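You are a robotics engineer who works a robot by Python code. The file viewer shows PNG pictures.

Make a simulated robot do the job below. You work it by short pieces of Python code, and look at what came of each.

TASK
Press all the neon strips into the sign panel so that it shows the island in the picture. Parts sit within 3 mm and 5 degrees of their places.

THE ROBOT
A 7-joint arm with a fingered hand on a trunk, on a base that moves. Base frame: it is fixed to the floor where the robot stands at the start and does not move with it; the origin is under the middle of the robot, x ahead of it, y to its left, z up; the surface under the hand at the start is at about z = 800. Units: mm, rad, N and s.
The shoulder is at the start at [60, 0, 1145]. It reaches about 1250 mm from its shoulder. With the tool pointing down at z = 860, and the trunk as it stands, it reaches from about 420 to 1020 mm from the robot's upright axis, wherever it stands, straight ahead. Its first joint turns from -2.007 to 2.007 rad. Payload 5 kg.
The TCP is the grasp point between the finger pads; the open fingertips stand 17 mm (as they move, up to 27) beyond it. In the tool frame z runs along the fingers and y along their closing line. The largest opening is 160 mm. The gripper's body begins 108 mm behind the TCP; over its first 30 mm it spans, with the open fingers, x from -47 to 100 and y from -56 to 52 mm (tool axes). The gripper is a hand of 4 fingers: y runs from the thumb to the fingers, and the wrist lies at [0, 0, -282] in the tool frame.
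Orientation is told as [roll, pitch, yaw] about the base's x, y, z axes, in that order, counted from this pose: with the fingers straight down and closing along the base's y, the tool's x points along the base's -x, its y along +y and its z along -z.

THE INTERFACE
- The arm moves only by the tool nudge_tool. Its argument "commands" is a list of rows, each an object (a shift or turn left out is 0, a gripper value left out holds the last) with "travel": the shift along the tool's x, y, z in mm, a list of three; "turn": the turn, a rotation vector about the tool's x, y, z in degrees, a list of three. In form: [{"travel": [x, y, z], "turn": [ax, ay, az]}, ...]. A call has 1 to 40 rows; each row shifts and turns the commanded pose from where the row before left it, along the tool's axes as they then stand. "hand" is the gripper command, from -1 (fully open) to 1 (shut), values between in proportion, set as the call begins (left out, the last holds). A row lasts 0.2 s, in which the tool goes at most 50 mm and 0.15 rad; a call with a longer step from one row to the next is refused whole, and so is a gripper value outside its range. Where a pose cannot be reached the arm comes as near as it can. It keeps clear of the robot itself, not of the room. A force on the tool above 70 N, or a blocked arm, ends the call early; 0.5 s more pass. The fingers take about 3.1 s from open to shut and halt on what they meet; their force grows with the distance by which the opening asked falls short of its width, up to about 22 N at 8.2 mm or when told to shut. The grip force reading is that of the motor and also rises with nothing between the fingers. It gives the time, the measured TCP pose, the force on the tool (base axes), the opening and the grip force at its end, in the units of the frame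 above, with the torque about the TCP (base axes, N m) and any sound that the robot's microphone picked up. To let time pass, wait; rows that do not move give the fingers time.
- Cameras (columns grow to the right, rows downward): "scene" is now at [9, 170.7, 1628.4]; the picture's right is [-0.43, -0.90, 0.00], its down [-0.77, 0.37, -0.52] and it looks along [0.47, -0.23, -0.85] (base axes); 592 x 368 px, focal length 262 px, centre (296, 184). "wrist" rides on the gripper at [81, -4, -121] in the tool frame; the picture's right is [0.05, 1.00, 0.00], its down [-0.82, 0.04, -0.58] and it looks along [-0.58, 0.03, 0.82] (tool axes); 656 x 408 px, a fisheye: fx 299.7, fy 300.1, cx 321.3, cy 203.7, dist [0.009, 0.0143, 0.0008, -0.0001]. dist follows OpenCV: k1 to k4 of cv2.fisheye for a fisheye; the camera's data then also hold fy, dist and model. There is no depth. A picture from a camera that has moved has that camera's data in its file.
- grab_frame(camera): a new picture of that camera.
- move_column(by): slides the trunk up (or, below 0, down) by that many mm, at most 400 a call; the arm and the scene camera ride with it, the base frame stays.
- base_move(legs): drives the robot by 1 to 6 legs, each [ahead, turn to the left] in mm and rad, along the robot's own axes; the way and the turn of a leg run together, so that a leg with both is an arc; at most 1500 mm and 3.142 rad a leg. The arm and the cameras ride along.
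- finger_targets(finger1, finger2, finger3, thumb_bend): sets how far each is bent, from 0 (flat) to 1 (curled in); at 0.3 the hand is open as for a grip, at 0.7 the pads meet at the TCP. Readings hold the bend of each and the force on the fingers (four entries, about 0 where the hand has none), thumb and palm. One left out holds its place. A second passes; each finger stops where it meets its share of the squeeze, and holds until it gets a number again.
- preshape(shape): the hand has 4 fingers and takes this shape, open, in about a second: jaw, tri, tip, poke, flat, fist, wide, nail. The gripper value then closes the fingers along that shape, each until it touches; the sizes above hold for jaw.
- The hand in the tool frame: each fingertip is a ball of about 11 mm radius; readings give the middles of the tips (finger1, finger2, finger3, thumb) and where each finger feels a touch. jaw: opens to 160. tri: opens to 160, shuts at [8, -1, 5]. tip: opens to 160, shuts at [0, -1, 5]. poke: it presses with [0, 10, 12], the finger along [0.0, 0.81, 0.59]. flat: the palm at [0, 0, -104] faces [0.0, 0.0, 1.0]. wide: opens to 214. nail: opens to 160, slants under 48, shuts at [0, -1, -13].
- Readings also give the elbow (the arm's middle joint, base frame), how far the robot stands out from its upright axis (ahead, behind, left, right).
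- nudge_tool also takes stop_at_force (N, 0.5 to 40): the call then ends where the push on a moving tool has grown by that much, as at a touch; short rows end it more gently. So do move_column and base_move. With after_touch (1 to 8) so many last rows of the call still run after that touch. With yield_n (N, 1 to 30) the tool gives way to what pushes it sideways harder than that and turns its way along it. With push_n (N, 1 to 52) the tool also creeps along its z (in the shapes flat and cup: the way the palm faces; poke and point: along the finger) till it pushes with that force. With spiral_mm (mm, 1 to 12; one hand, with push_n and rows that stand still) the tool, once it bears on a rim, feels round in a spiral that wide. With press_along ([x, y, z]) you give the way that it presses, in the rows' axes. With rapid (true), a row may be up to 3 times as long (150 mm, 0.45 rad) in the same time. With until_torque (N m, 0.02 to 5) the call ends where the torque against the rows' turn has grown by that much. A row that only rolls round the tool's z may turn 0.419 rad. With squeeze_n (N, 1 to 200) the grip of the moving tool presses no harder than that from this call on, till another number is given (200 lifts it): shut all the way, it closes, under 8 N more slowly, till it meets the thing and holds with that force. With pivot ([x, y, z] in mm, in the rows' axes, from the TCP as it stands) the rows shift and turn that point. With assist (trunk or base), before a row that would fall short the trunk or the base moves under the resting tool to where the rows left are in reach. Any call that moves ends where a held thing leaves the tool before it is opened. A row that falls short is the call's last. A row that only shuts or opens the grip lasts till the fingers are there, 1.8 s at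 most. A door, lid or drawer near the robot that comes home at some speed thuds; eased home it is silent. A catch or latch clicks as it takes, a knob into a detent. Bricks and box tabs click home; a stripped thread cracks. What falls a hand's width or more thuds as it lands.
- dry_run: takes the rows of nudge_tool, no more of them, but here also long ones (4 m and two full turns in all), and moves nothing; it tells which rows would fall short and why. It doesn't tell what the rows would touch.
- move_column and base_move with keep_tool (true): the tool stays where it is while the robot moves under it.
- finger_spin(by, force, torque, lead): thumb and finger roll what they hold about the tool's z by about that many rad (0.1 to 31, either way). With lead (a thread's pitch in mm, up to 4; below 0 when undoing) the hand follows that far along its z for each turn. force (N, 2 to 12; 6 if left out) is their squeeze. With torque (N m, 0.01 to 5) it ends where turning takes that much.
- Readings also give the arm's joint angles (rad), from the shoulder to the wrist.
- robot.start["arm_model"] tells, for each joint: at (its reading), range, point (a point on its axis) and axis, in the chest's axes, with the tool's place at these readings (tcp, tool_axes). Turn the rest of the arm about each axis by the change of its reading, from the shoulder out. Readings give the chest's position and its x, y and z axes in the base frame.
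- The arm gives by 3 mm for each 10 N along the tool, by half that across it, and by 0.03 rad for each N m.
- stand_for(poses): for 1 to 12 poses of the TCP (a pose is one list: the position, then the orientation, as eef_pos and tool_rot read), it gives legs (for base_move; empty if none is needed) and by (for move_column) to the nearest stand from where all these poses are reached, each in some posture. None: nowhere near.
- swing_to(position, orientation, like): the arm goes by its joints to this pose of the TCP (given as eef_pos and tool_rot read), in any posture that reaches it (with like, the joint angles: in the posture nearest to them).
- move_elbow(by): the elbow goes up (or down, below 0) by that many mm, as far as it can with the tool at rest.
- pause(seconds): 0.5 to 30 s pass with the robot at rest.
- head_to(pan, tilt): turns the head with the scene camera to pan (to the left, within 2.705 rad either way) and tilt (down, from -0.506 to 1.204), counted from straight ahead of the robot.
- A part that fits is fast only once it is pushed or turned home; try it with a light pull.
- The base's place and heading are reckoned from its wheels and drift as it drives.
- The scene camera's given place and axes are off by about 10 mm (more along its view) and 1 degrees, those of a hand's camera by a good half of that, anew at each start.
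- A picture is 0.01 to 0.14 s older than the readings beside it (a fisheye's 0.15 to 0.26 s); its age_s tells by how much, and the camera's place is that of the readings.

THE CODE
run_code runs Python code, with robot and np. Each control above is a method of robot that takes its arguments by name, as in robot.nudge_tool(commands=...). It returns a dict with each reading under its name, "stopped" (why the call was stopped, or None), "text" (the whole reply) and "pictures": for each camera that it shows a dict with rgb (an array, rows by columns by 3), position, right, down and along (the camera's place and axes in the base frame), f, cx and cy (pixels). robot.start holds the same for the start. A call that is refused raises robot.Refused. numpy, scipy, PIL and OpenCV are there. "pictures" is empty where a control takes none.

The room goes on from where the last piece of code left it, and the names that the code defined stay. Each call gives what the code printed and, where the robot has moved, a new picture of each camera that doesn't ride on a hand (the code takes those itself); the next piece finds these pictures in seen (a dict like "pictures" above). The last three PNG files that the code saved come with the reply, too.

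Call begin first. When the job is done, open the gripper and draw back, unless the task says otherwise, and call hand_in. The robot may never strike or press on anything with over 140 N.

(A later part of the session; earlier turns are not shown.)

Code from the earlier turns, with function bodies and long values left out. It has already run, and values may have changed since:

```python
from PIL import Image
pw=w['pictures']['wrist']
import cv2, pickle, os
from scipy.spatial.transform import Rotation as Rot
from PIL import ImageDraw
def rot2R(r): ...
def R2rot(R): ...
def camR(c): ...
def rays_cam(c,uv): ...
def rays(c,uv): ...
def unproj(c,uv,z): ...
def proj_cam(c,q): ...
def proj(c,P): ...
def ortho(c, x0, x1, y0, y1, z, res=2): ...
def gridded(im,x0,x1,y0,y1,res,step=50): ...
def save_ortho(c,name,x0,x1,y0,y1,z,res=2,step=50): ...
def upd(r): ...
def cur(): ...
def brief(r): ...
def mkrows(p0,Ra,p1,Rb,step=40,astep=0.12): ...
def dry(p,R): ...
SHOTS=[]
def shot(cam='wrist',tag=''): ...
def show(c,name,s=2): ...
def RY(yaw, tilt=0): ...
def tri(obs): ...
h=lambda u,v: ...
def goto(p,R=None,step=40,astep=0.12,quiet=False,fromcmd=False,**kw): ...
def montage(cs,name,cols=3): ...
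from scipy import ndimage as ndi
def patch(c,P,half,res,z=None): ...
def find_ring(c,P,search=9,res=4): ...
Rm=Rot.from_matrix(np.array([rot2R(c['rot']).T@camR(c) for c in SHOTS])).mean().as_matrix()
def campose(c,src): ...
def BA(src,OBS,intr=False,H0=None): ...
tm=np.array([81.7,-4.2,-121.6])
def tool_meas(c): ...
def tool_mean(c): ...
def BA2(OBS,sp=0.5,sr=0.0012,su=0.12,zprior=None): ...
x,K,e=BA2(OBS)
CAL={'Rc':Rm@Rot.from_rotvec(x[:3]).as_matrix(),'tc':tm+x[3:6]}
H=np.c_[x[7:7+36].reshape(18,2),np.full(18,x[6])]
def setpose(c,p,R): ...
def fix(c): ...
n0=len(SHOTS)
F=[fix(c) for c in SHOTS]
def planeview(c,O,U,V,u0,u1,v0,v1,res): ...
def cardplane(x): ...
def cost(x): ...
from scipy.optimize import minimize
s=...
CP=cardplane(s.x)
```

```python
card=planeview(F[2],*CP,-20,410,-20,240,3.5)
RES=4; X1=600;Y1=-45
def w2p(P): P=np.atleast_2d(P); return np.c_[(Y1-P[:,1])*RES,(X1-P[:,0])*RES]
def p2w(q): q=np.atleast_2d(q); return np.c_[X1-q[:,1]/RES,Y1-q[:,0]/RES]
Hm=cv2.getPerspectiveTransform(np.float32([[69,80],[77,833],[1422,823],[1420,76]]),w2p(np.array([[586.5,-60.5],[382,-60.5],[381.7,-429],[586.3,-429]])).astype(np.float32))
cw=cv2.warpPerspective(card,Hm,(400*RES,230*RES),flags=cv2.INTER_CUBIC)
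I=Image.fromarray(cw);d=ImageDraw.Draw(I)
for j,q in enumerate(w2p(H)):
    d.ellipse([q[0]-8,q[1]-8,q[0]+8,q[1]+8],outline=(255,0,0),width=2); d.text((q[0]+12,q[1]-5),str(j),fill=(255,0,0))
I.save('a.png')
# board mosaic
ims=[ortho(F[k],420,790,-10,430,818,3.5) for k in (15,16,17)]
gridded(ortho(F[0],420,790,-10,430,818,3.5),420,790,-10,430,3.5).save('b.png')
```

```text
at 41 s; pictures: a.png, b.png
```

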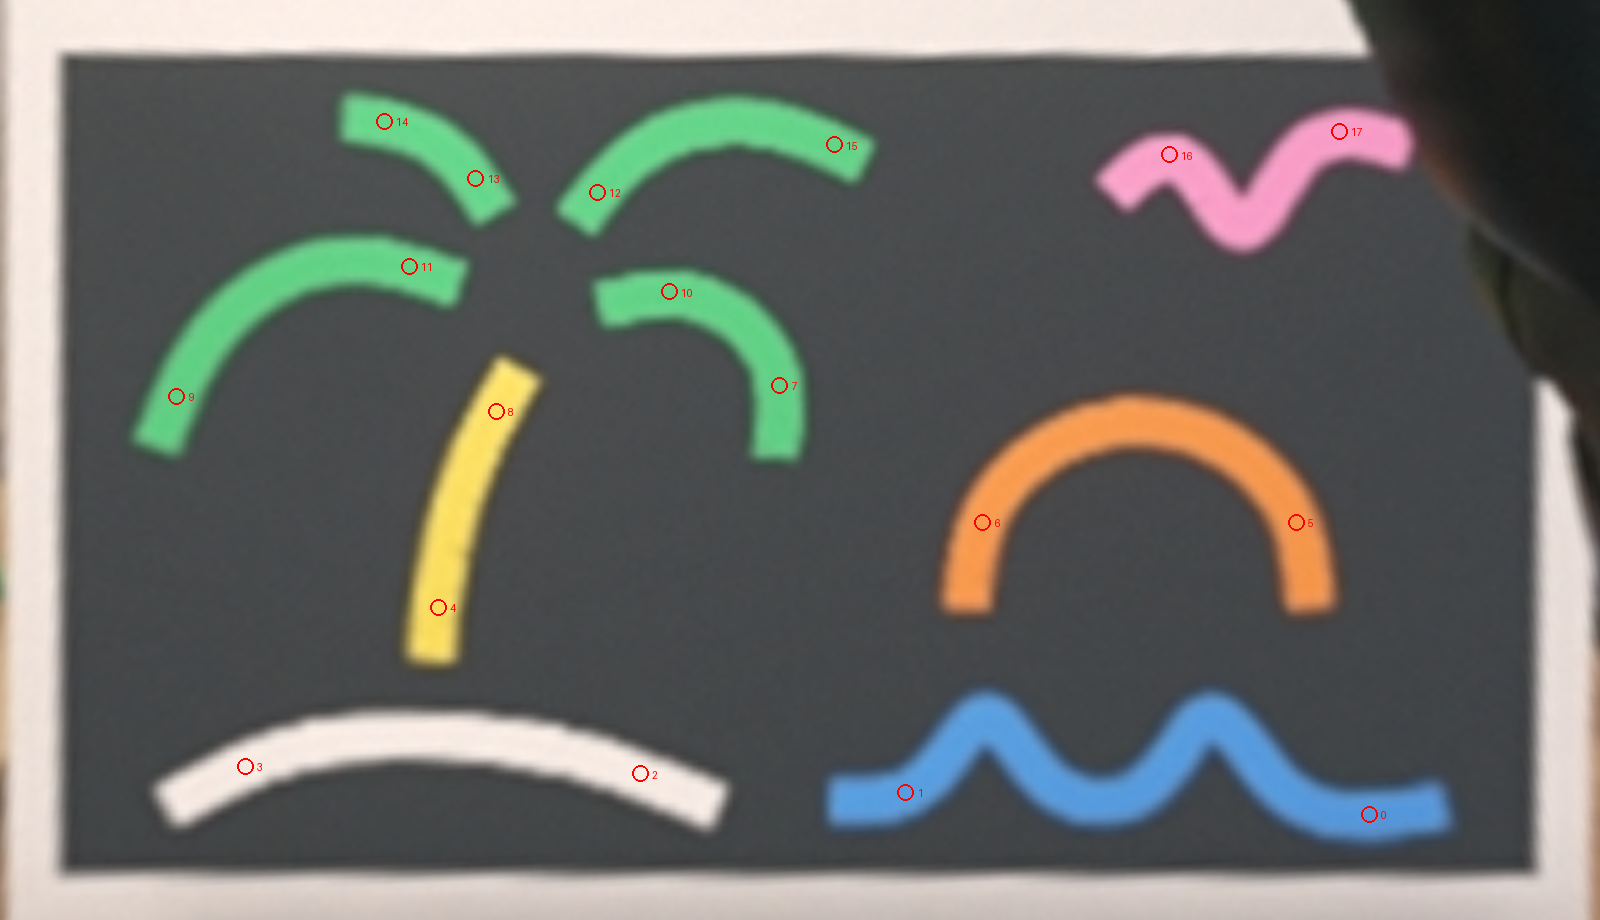

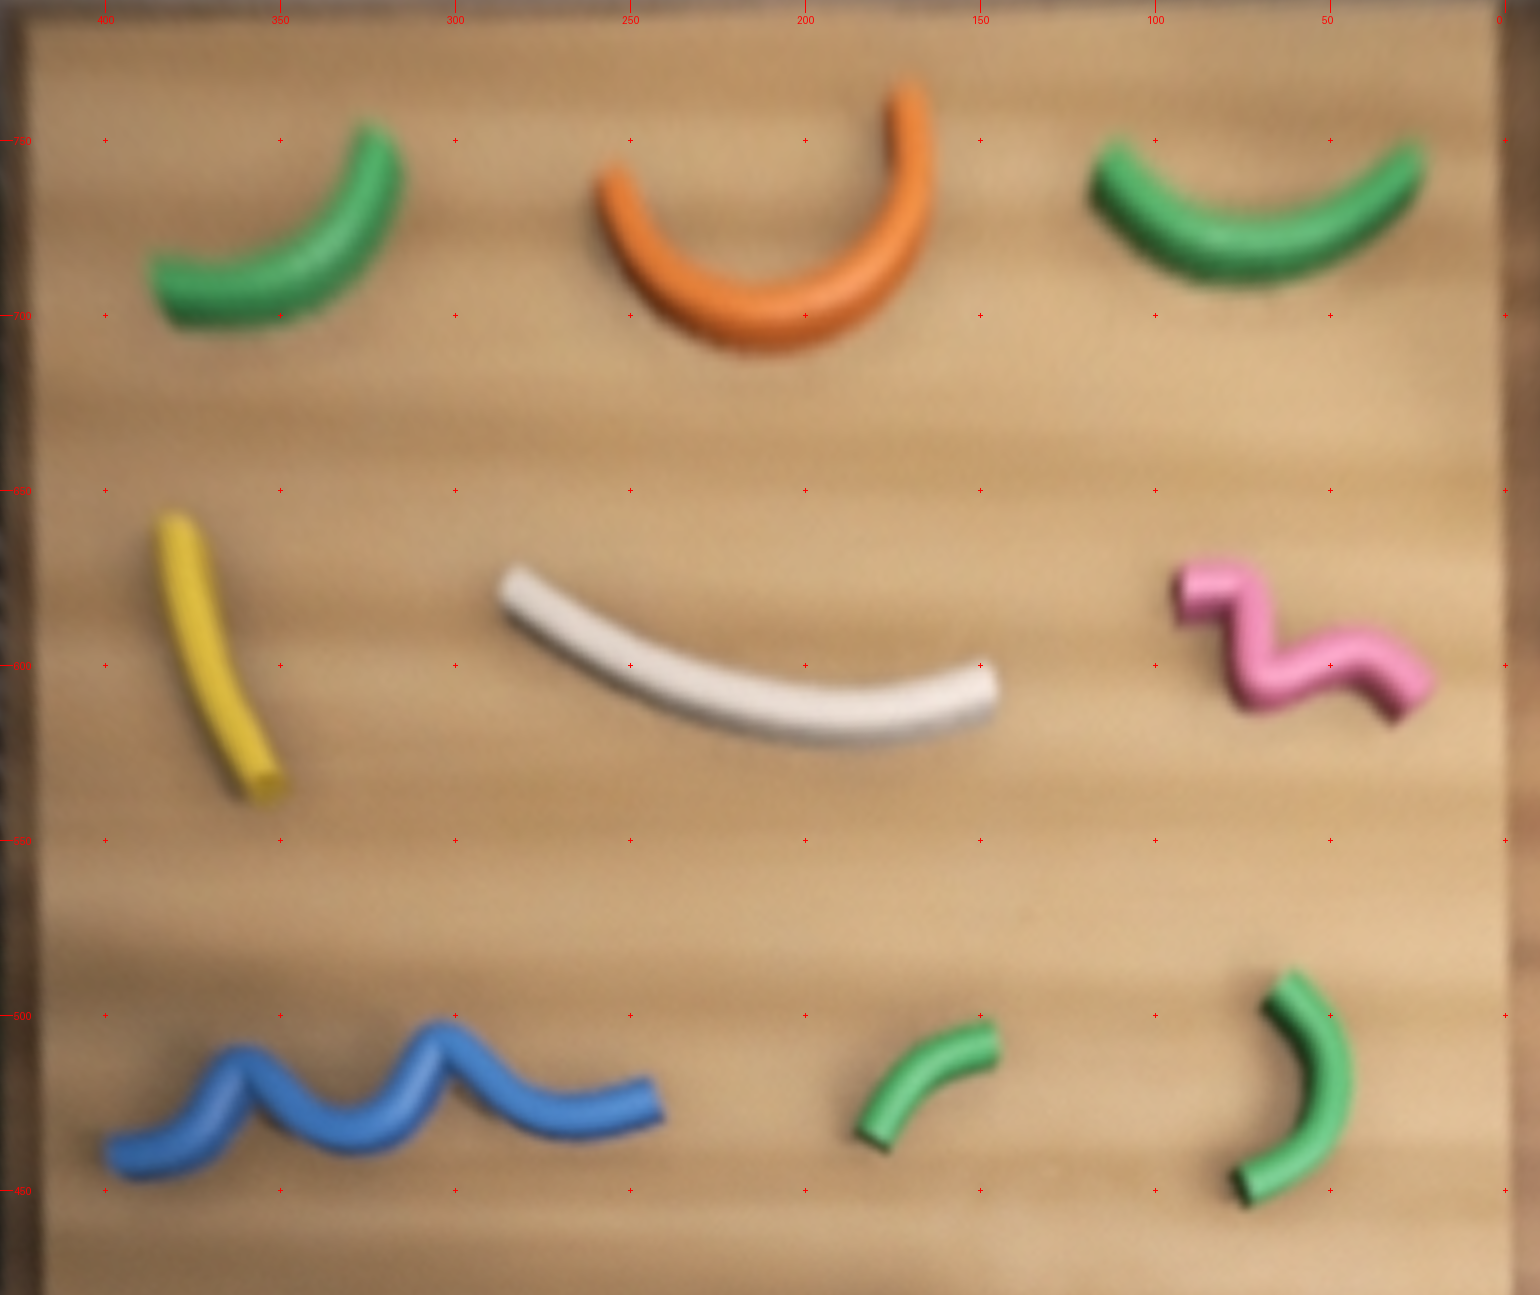

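```python
goto([480,120,1000],RY(0,0),fromcmd=True)
def hand(v,n=1,**kw):
    r=upd(robot.nudge_tool(commands=[{}]*n if False else [{'travel':[0,0,0],'turn':[0,0,0]}]*n,hand=float(v),**kw)); return r
cs=[];ss=[]
for shp in ('tip','nail','tri'):
    r=upd(robot.preshape(shape=shp)); print(shp,r['finger_gap'],r['fingertips'],r['bend'])
    for v in (0.4,0.65,0.8,1.0):
        r=hand(v); r=upd(robot.pause(seconds=0.6)); print('  ',v,r['finger_gap'],r['fingertips'],r['bend'],r['finger_force'])
        if v in(0.65,):
            cs.append(shot()); ss.append(robot.grab_frame(camera='scene')['pictures']['scene'])
montage(cs,'a.png',3)
Image.fromarray(np.hstack([s['rgb'][20:240,130:350] for s in ss])).resize((1980,660),Image.LANCZOS).save('b.png')
```

```text
t 43.1 pos [482.2, 120.3, 1003.6] rot [0.002, 0.004, 0.004] F [1.0, -0.1, -0.6] T [0.01, -0.01, -0.03] gap 159.8 gf 0.0 stop None {}
tip 159.8 [[29.6, 123.3, -13.8], [0.7, 89.8, 6.1], [-29.9, 124.0, -13.8], [0.3, -93.2, 3.8]] [0.02, 0.3, 0.02, 0.28]
   0.4 48.6 [[29.7, 122.8, -12.0], [0.6, 33.9, 5.2], [-29.8, 122.7, -12.9], [-0.5, -37.0, 3.9]] [0.02, 0.58, 0.02, 0.58] 0.0
   0.65 27.2 [[30.9, 123.7, -13.9], [0.7, 25.0, 5.9], [-29.5, 125.4, -14.7], [0.1, -26.7, 3.8]] [0.02, 0.63, 0.01, 0.63] 0.1
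   0.8 15.0 [[30.1, 124.0, -14.1], [0.1, 18.4, 5.9], [-29.8, 124.9, -14.6], [0.3, -20.1, 4.5]] [0.02, 0.66, 0.01, 0.67] 0.1
   1.0 0.0 [[29.8, 102.4, 1.3], [0.3, 8.5, 7.1], [-30.1, 107.6, -1.3], [0.1, -7.6, 3.4]] [0.2, 0.71, 0.17, 0.7] 21.8
nail 160.2 [[30.3, 123.3, -13.0], [0.1, 84.7, 9.4], [-29.7, 121.1, -11.2], [0.4, -84.4, 7.8]] [0.02, 0.32, 0.03, 0.31]
   0.4 48.5 [[29.5, 121.6, -12.8], [0.1, 34.0, -12.0], [-30.0, 122.1, -11.7], [-0.1, -36.9, -13.5]] [0.02, 0.62, 0.03, 0.45] 0.1
   0.65 28.6 [[30.1, 123.8, -13.3], [0.5, 25.0, -11.6], [-29.9, 120.4, -11.0], [-0.8, -25.7, -13.2]] [0.02, 0.68, 0.05, 0.53] 0.0
   0.8 15.6 [[30.3, 125.2, -14.5], [0.3, 19.0, -10.8], [-30.1, 124.5, -14.9], [-0.2, -20.2, -14.4]] [0.01, 0.71, 0.01, 0.57] 0.1
   1.0 0.3 [[30.5, 108.0, -1.9], [-0.3, 6.5, -11.7], [-30.6, 107.7, -1.9], [-0.1, -11.5, -14.7]] [0.16, 0.76, 0.16, 0.86] 22.3
tri 158.5 [[30.5, 89.6, 6.3], [0.0, 82.6, 8.5], [-30.0, 123.5, -13.2], [0.2, -85.9, 7.4]] [0.3, 0.34, 0.03, 0.31]
   0.4 49.4 [[30.0, 34.0, 6.4], [0.5, 33.7, 6.9], [-30.3, 123.1, -12.3], [0.1, -36.8, 3.5]] [0.58, 0.58, 0.02, 0.57] 0.0
   0.65 28.0 [[30.4, 23.9, 7.6], [0.2, 24.4, 6.4], [-30.3, 124.1, -14.1], [-0.3, -26.9, 4.3]] [0.63, 0.63, 0.01, 0.63] 0.0
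   0.8 16.0 [[29.5, 19.2, 5.8], [0.1, 19.0, 5.2], [-30.1, 121.4, -11.8], [-0.2, -21.0, 3.8]] [0.66, 0.66, 0.03, 0.66] 0.1
   1.0 0.0 [[30.0, -7.1, 0.3], [0.1, 9.2, 7.0], [-30.4, 109.6, -3.0], [-0.7, -8.6, 3.4]] [0.77, 0.7, 0.13, 0.71] 22.4
at 75 s; pictures: scene, a.png, b.png
```

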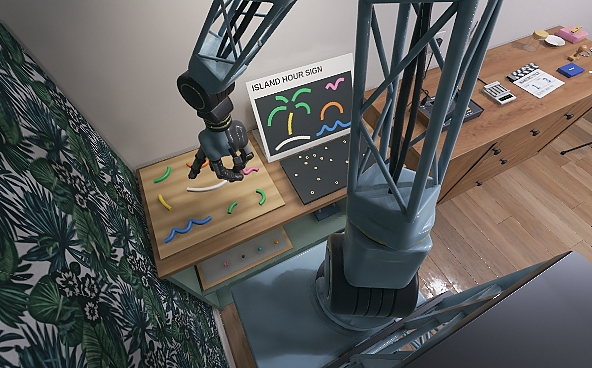

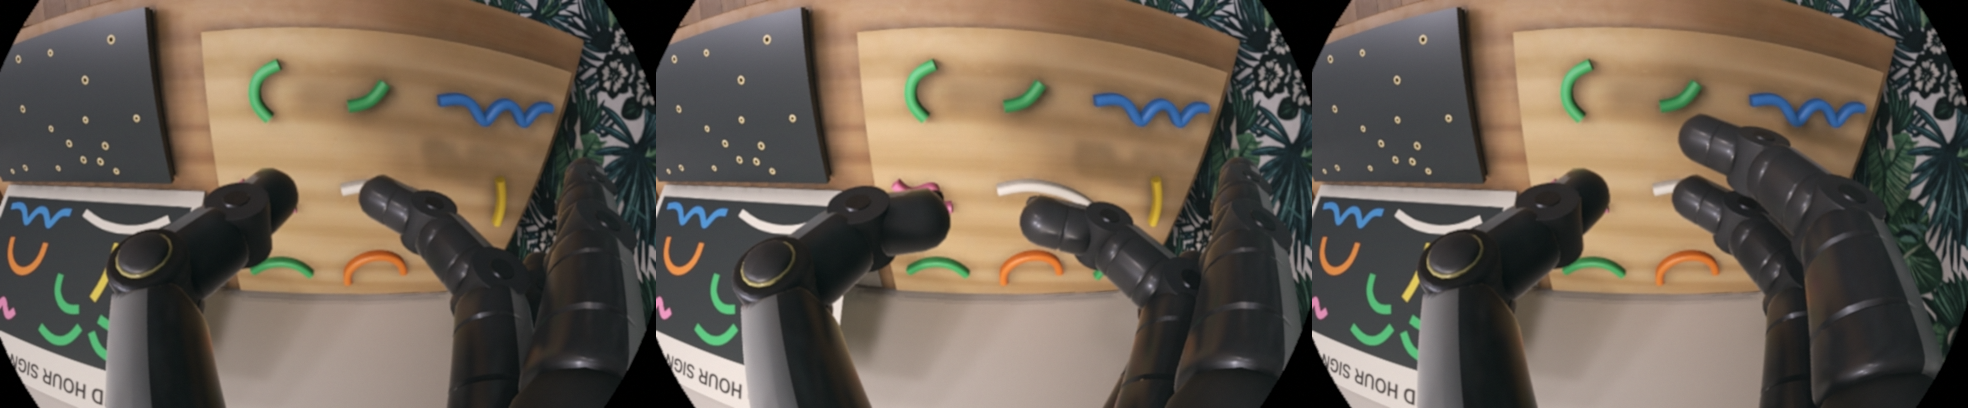

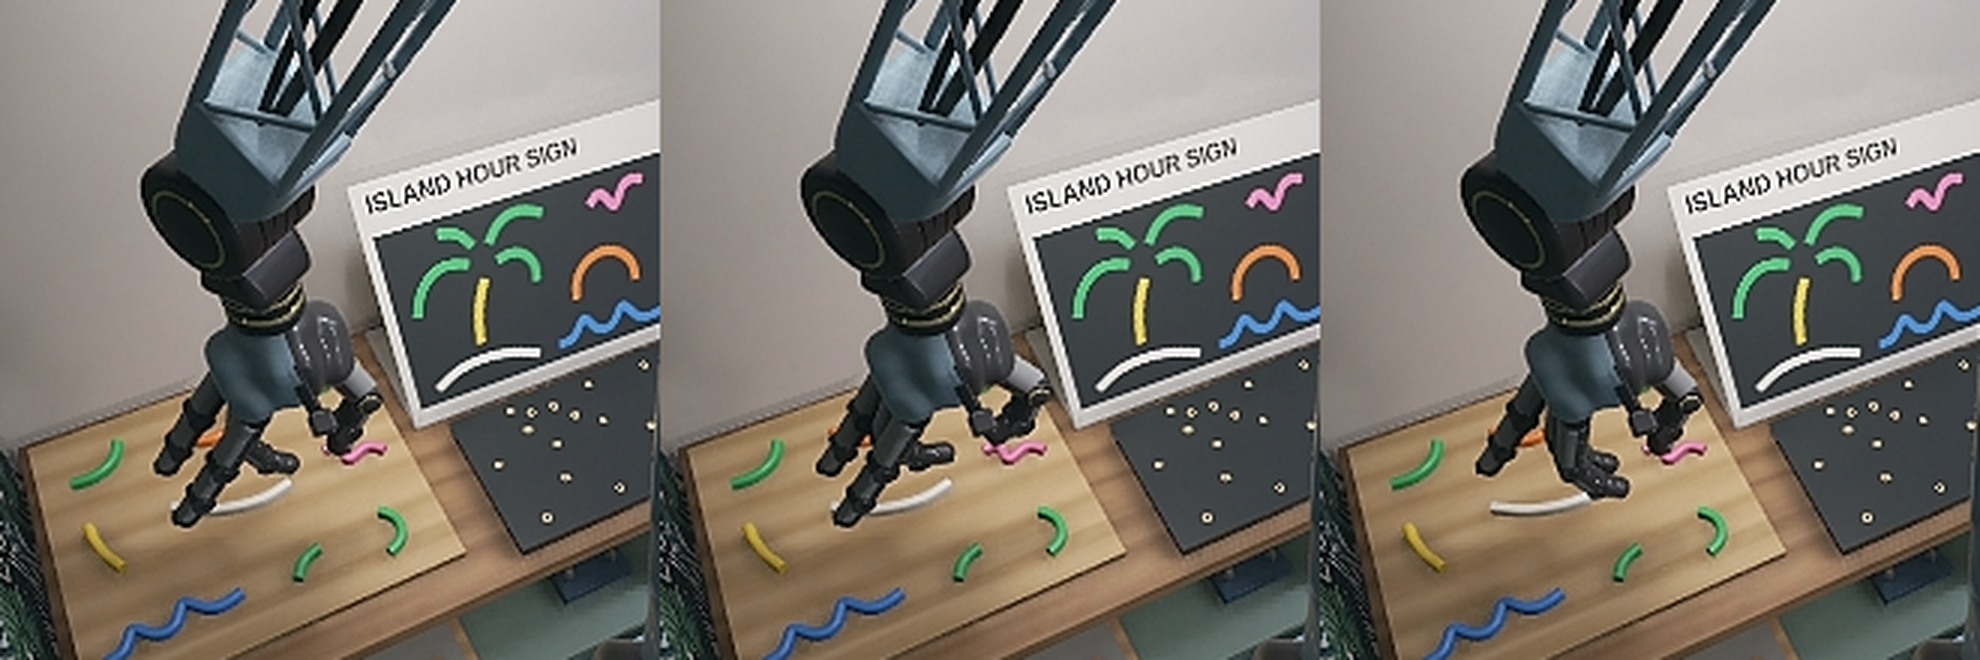

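```python
r=upd(robot.preshape(shape='tip'))
def ft(**kw):
    r=upd(robot.finger_targets(**kw)); print(kw,'gap',r['finger_gap'],r['fingertips'],r['bend'],r['finger forces'],r['finger_force']); return r
cs=[];ss=[]
def both():
    cs.append(shot()); ss.append(robot.grab_frame(camera='scene')['pictures']['scene'])
ft(finger1=1.0,finger3=1.0,finger2=0.62,thumb_bend=0.62); r=upd(robot.pause(seconds=2)); print(r['fingertips'],r['bend']); both()
ft(finger1=0.88,finger3=0.88); both()
ft(finger1=0.0,finger3=0.0); r=upd(robot.pause(seconds=2)); print(r['fingertips'],r['bend']); both()
montage(cs,'a.png',3)
Image.fromarray(np.hstack([s['rgb'][20:240,130:350] for s in ss])).resize((1980,660),Image.LANCZOS).save('b.png')
```

```text
{'finger1': 1.0, 'finger3': 1.0, 'finger2': 0.62, 'thumb_bend': 0.62} gap 129.4 [[30.2, 81.1, 11.9], [0.2, 50.6, 15.2], [-30.6, 83.9, 11.1], [-0.4, -60.0, 12.5]] [0.33, 0.49, 0.32, 0.34] [0.0, 0.1, 0.1, 0.0, 0.1, 0.0] 0.1
[[29.4, 0.2, 9.4], [0.6, 27.0, 6.7], [-29.8, 6.1, 12.7], [0.1, -29.0, 3.8]] [0.72, 0.62, 0.69, 0.62]
{'finger1': 0.88, 'finger3': 0.88} gap 21.8 [[30.5, -9.8, -4.8], [0.6, 27.0, 6.7], [-30.4, -2.1, 3.2], [0.0, -29.2, 3.8]] [0.79, 0.62, 0.74, 0.62] [0.1, 0.0, 0.0, 0.1, 0.1, 0.0] 0.0
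{'finger1': 0.0, 'finger3': 0.0} gap 45.5 [[30.4, 23.2, 8.1], [0.6, 27.0, 6.7], [-30.2, 32.2, 12.2], [0.0, -29.2, 3.8]] [0.63, 0.62, 0.58, 0.62] [0.0, 0.0, 0.0, 0.0, 0.0, 0.1] 0.0
[[29.8, 101.2, -0.7], [0.6, 27.0, 6.7], [-29.5, 110.4, -5.2], [0.0, -29.2, 3.8]] [0.22, 0.62, 0.14, 0.62]
at 88 s; pictures: scene, a.png, b.png
```

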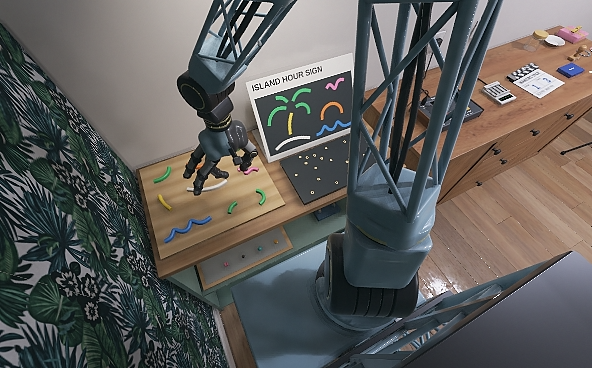

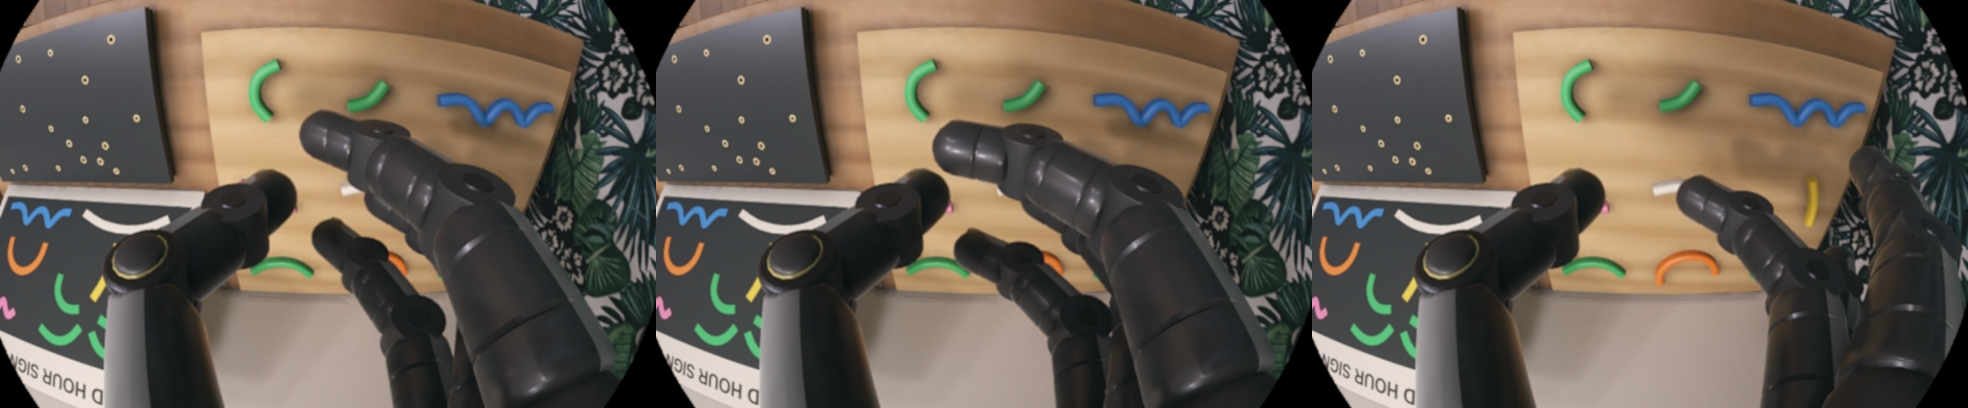

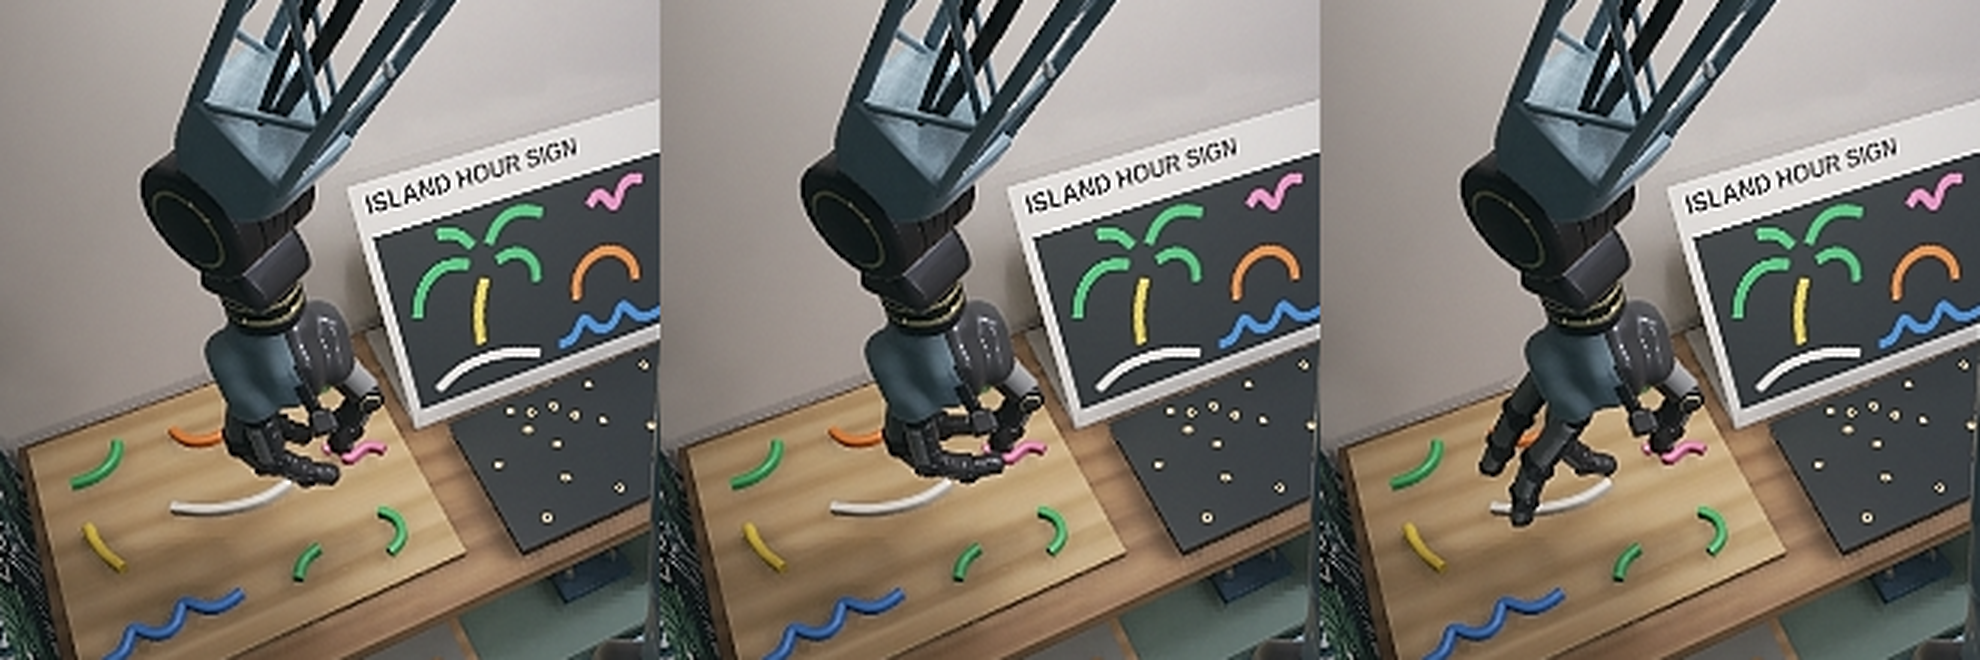

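```python
def wait(t=1.0,pr=True):
    r=upd(robot.pause(seconds=t))
    if pr: print('  gap',r['finger_gap'],r['fingertips'],r['bend'],r['finger forces'],r['finger_force'])
    return r
cs=[];ss=[]
wait(2)
ft(finger1=1.0,finger3=1.0); wait(3); wait(2); wait(2); both()
ft(finger2=0.75,thumb_bend=0.75); wait(2); wait(1); both()
ft(finger2=0.64,thumb_bend=0.64); wait(2); both()
montage(cs,'a.png',3)
Image.fromarray(np.hstack([s['rgb'][20:240,130:350] for s in ss])).resize((1980,660),Image.LANCZOS).save('b.png')
```

```text
gap 143.9 [[30.5, 126.2, -16.4], [0.6, 27.0, 6.7], [-29.8, 125.6, -16.0], [0.0, -29.2, 3.8]] [0.0, 0.62, 0.0, 0.62] [0.0, 0.0, 0.1, 0.0, 0.0, 0.0] 0.1
{'finger1': 1.0, 'finger3': 1.0} gap 96.0 [[30.0, 77.8, 13.2], [0.6, 27.0, 6.7], [-30.5, 79.5, 12.9], [0.0, -29.2, 3.8]] [0.35, 0.62, 0.33, 0.62] [0.1, 0.1, 0.0, 0.1, 0.1, 0.0] 0.1
  gap 24.2 [[29.3, -3.6, 6.5], [0.6, 27.0, 6.7], [-29.7, -1.9, 7.7], [-0.7, -28.4, 3.8]] [0.74, 0.62, 0.73, 0.62] [0.1, 0.0, 0.0, 0.0, 0.0, 0.0] 0.1
  gap 20.1 [[30.0, -19.6, -11.6], [0.6, 27.0, 6.7], [-30.0, -16.5, -8.5], [-0.7, -28.4, 3.8]] [0.83, 0.62, 0.81, 0.62] [0.1, 0.1, 0.0, 0.1, 0.0, 0.1] 0.0
  gap 34.9 [[30.2, -25.6, -35.4], [0.6, 27.0, 6.7], [-30.4, -25.2, -31.7], [-0.7, -28.4, 3.8]] [0.93, 0.62, 0.91, 0.62] [0.0, 0.1, 0.0, 0.0, 0.0, 0.1] 0.0
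{'finger2': 0.75, 'thumb_bend': 0.75} gap 45.3 [[29.4, -26.1, -53.4], [-0.5, 11.2, 2.3], [-29.7, -24.7, -51.6], [-0.1, -6.3, -4.7]] [1.0, 0.71, 1.0, 0.71] [0.0, 0.0, 0.0, 0.0, 0.0, 0.0] 0.1
  gap 45.6 [[29.4, -26.1, -53.4], [-0.5, 11.2, 2.3], [-29.7, -24.7, -51.6], [-0.1, -6.3, -4.7]] [1.0, 0.71, 1.0, 0.71] [0.0, 0.0, 0.1, 0.0, 0.1, 0.0] 0.0
  gap 45.6 [[29.4, -26.1, -53.4], [-0.5, 11.2, 2.3], [-29.7, -24.7, -51.6], [-0.1, -6.3, -4.7]] [1.0, 0.71, 1.0, 0.71] [0.0, 0.0, 0.0, 0.0, 0.0, 0.1] 0.1
{'finger2': 0.64, 'thumb_bend': 0.64} gap 41.1 [[29.4, -26.1, -53.4], [-0.9, 21.9, 6.0], [-29.7, -24.7, -51.6], [-0.1, -14.1, -6.2]] [1.0, 0.64, 1.0, 0.65] [0.0, 0.0, 0.0, 0.0, 0.0, 0.0] 0.1
  gap 41.6 [[29.4, -26.1, -53.4], [-0.9, 21.9, 6.0], [-29.7, -24.7, -51.6], [-0.1, -14.1, -6.2]] [1.0, 0.64, 1.0, 0.65] [0.0, 0.0, 0.1, 0.1, 0.0, 0.0] 0.1
at 106 s; pictures: scene, a.png, b.png
```

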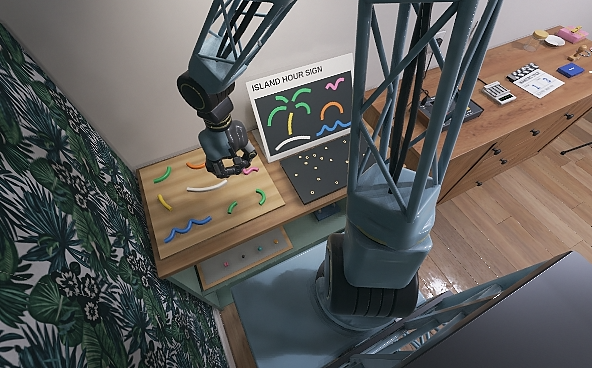

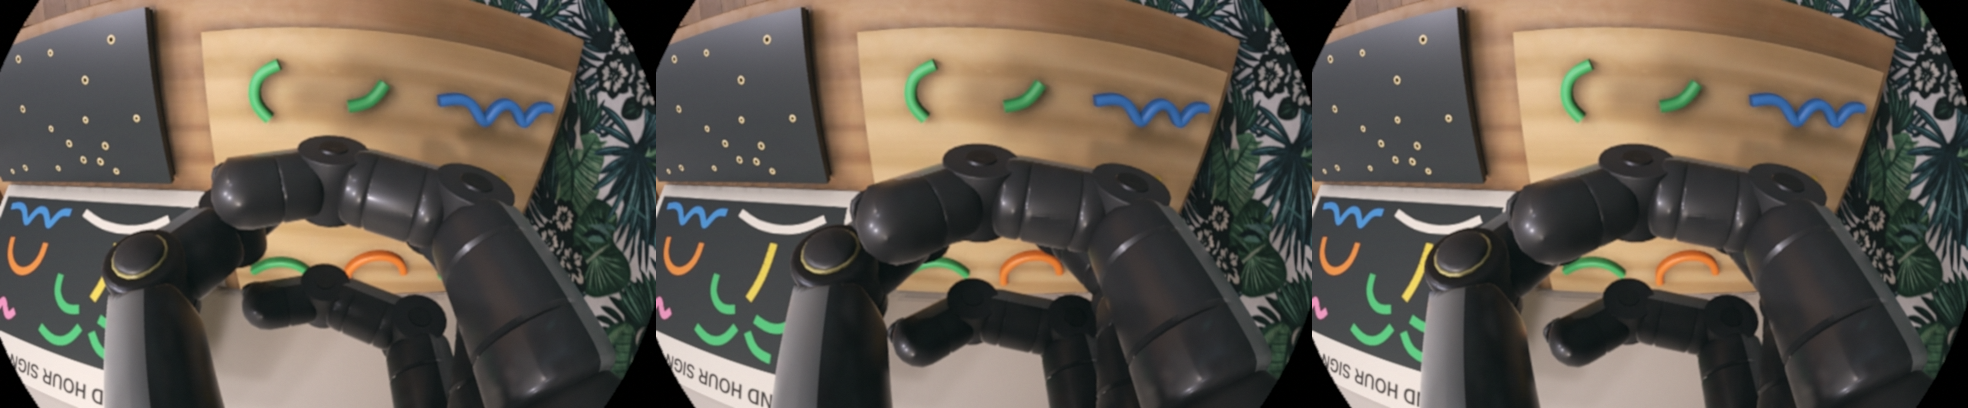

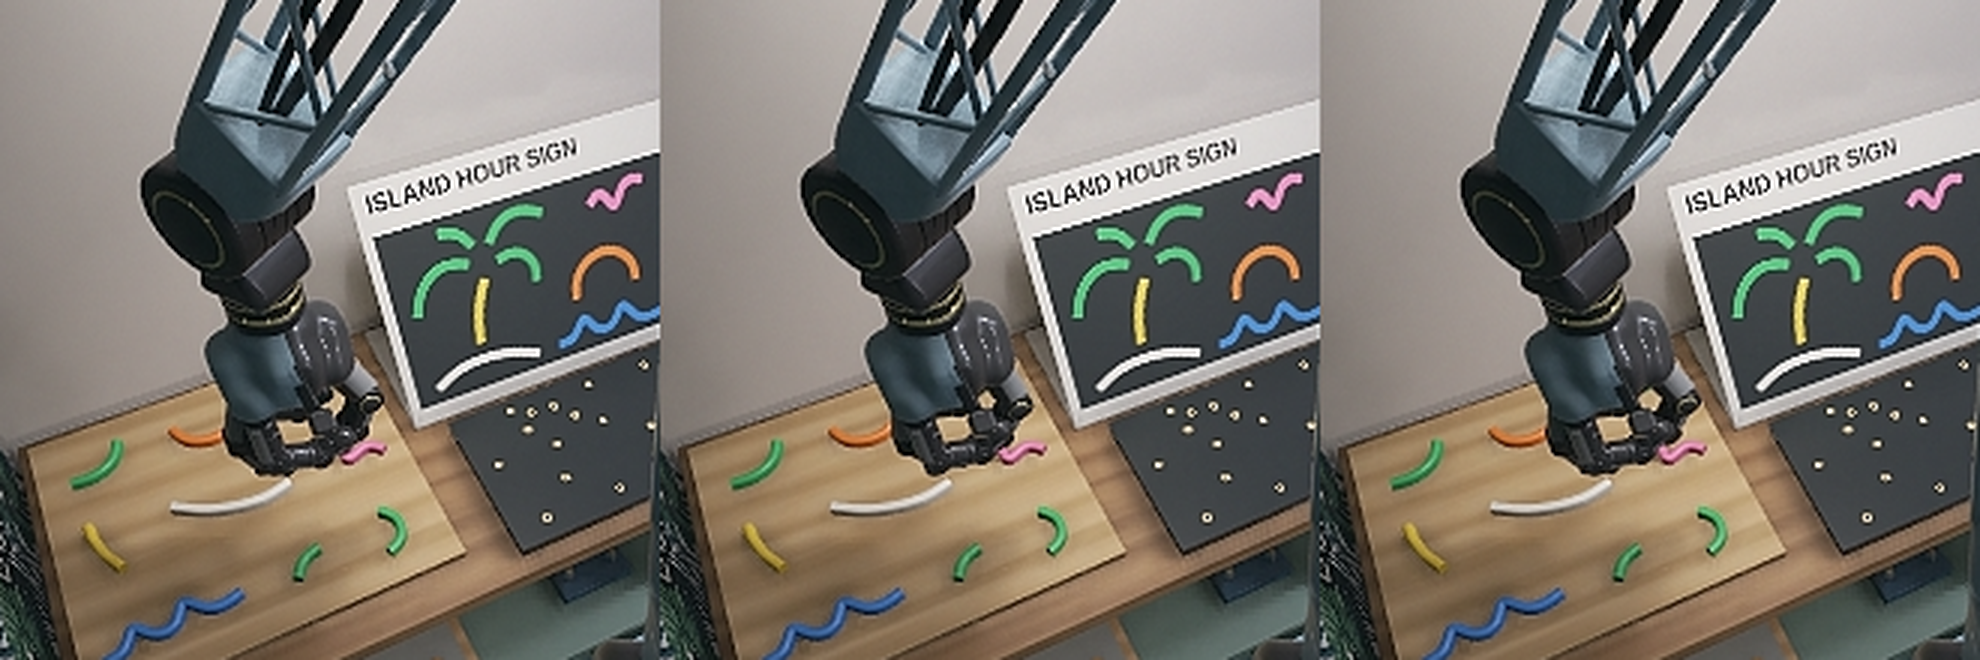

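```python
r=upd(robot.preshape(shape='jaw')); wait(2)
pw0=dict(pw); pw0['tcp']=np.array(robot.start['eef_pos']); pw0['rot']=np.array(robot.start['tool_rot']); FW=fix(pw0)
# room corner: vertical line
for c,pts in [(FW,[h(727,600),h(742,700),h(757,800)]),(F[0],[h(880,580),h(900,640),h(915,685)])]:
    d=rays(c,pts); print(c['position'],np.degrees(np.arctan2(d[:,1],d[:,0])))
def inter2(L):
    A=[];b=[]
    for p,d in L:
        n=np.array([-d[1],d[0]])/np.hypot(d[0],d[1]);A.append(n);b.append(n@p[:2])
    return np.linalg.lstsq(np.array(A),np.array(b),rcond=None)[0]
print(inter2([(FW['position'],rays(FW,h(742,700))[0]),(F[0]['position'],rays(F[0],h(900,640))[0])]))
# wallpaper features
g0=cv2.cvtColor(FW['rgb'],cv2.COLOR_RGB2GRAY)
print('flower',tri([(FW,h(838,85)),(F[0],h(1069,105)),(F[1],h(1238,168))]))
print('table corner',tri([(FW,h(785,98)),(F[0],h(998,106)),(F[1],h(1176,163))]))
print('board corners',tri([(FW,h(181,194)),(F[0],h(346,147)),(F[1],h(636,139)),(F[3],h(1081,102))]),tri([(FW,h(751,168)),(F[0],h(971,171)),(F[1],h(1153,213))]))
print('board far corner',tri([(FW,h(702,568)),(F[0],h(857,555))]))
show(F[16],'a.png');show(F[17],'b.png')
```

```text
gap 159.4 [[29.1, 89.8, 6.8], [-0.4, 89.6, 6.1], [-30.8, 89.8, 7.2], [0.3, -93.4, 3.7]] [0.3, 0.3, 0.3, 0.3] [0.0, 0.0, 0.1, 0.0, 0.0, 0.0] 0.1
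[ 331.22  347.03 1193.75] [12.51 12.83 13.19]
[ 351.3   190.58 1193.1 ] [30.   30.   30.08]
[811.88 456.5 ]
flower (array([346.7 , 458.38, 852.29]), array([0.49, 0.73, 0.33]))
table corner (array([362.17, 440.42, 799.18]), array([0.37, 0.88, 0.57]))
board corners (array([415.73,  -3.11, 811.63]), array([0.94, 0.61, 0.73, 0.56])) (array([409.94, 422.04, 808.46]), array([0.26, 0.75, 0.45]))
board far corner (array([788.46, 427.39, 814.22]), array([0.5 , 0.49]))
at 109 s; pictures: scene, a.png, b.png
```

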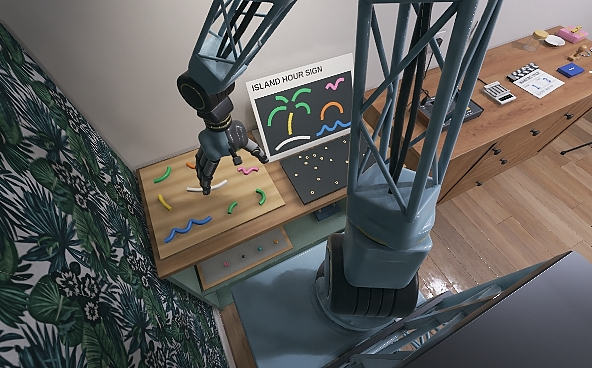

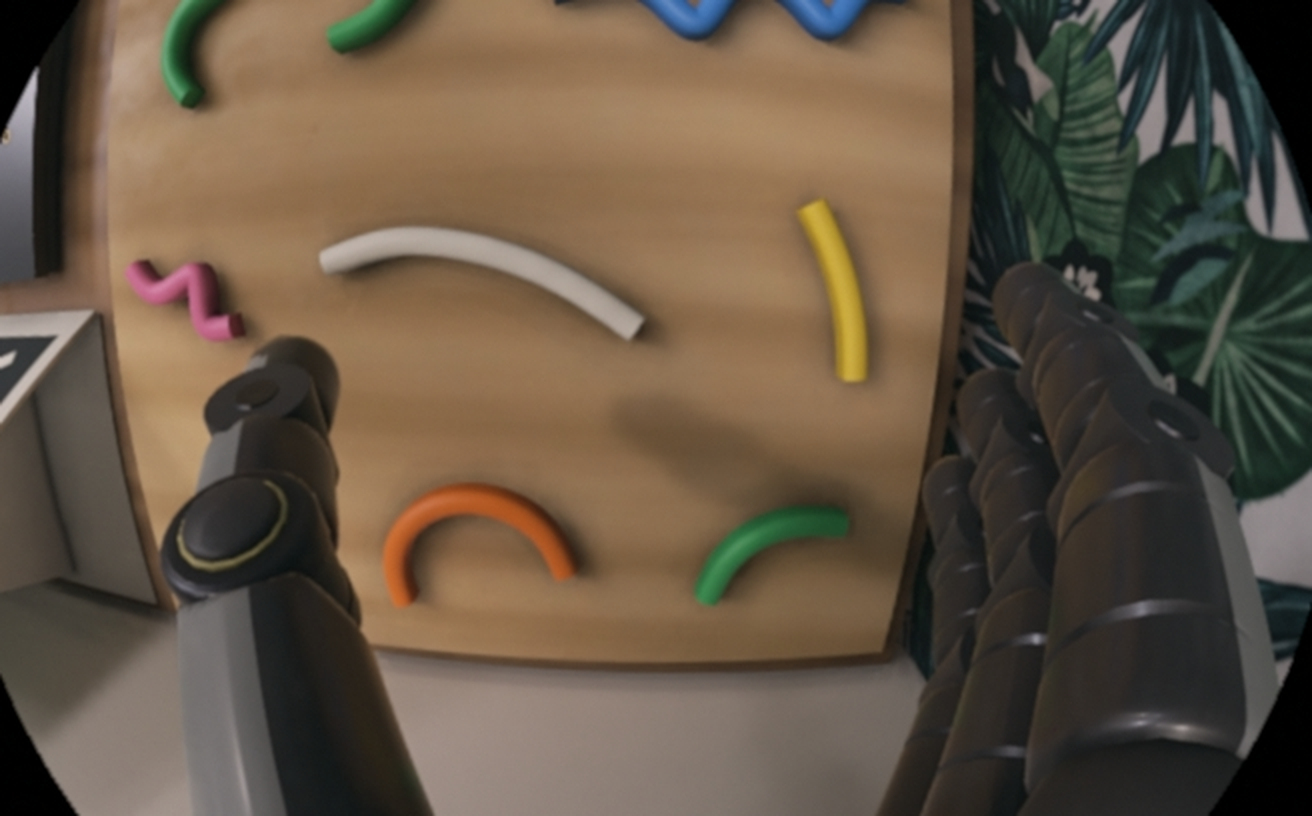

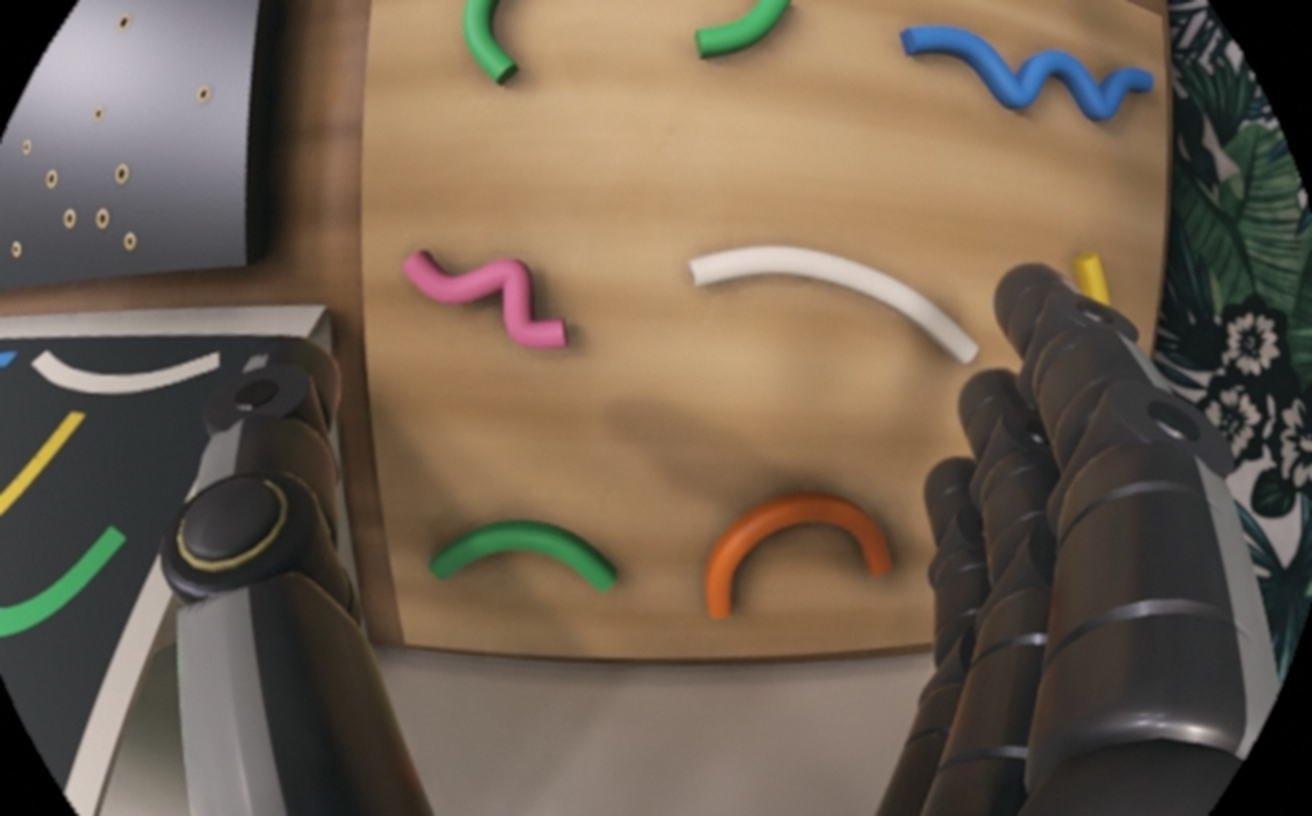

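```python
n1=len(SHOTS); print(n1)
for p,R in [([500,-130,1010],RY(0,-22)),([500,-235,1010],RY(0,-22)),([500,-340,1010],RY(0,-22)),([430,-300,900],RY(0,-25)),([440,-170,900],RY(0,-25)),([460,-170,900],RY(0,15)),([450,-320,900],RY(0,15)),([430,-230,1000],RY(0,38))]:
    goto(p,R,fromcmd=True,quiet=True); c=shot()
montage(SHOTS[n1:],'a.png',3)
```

```text
28
at 124 s; pictures: scene, a.png
```

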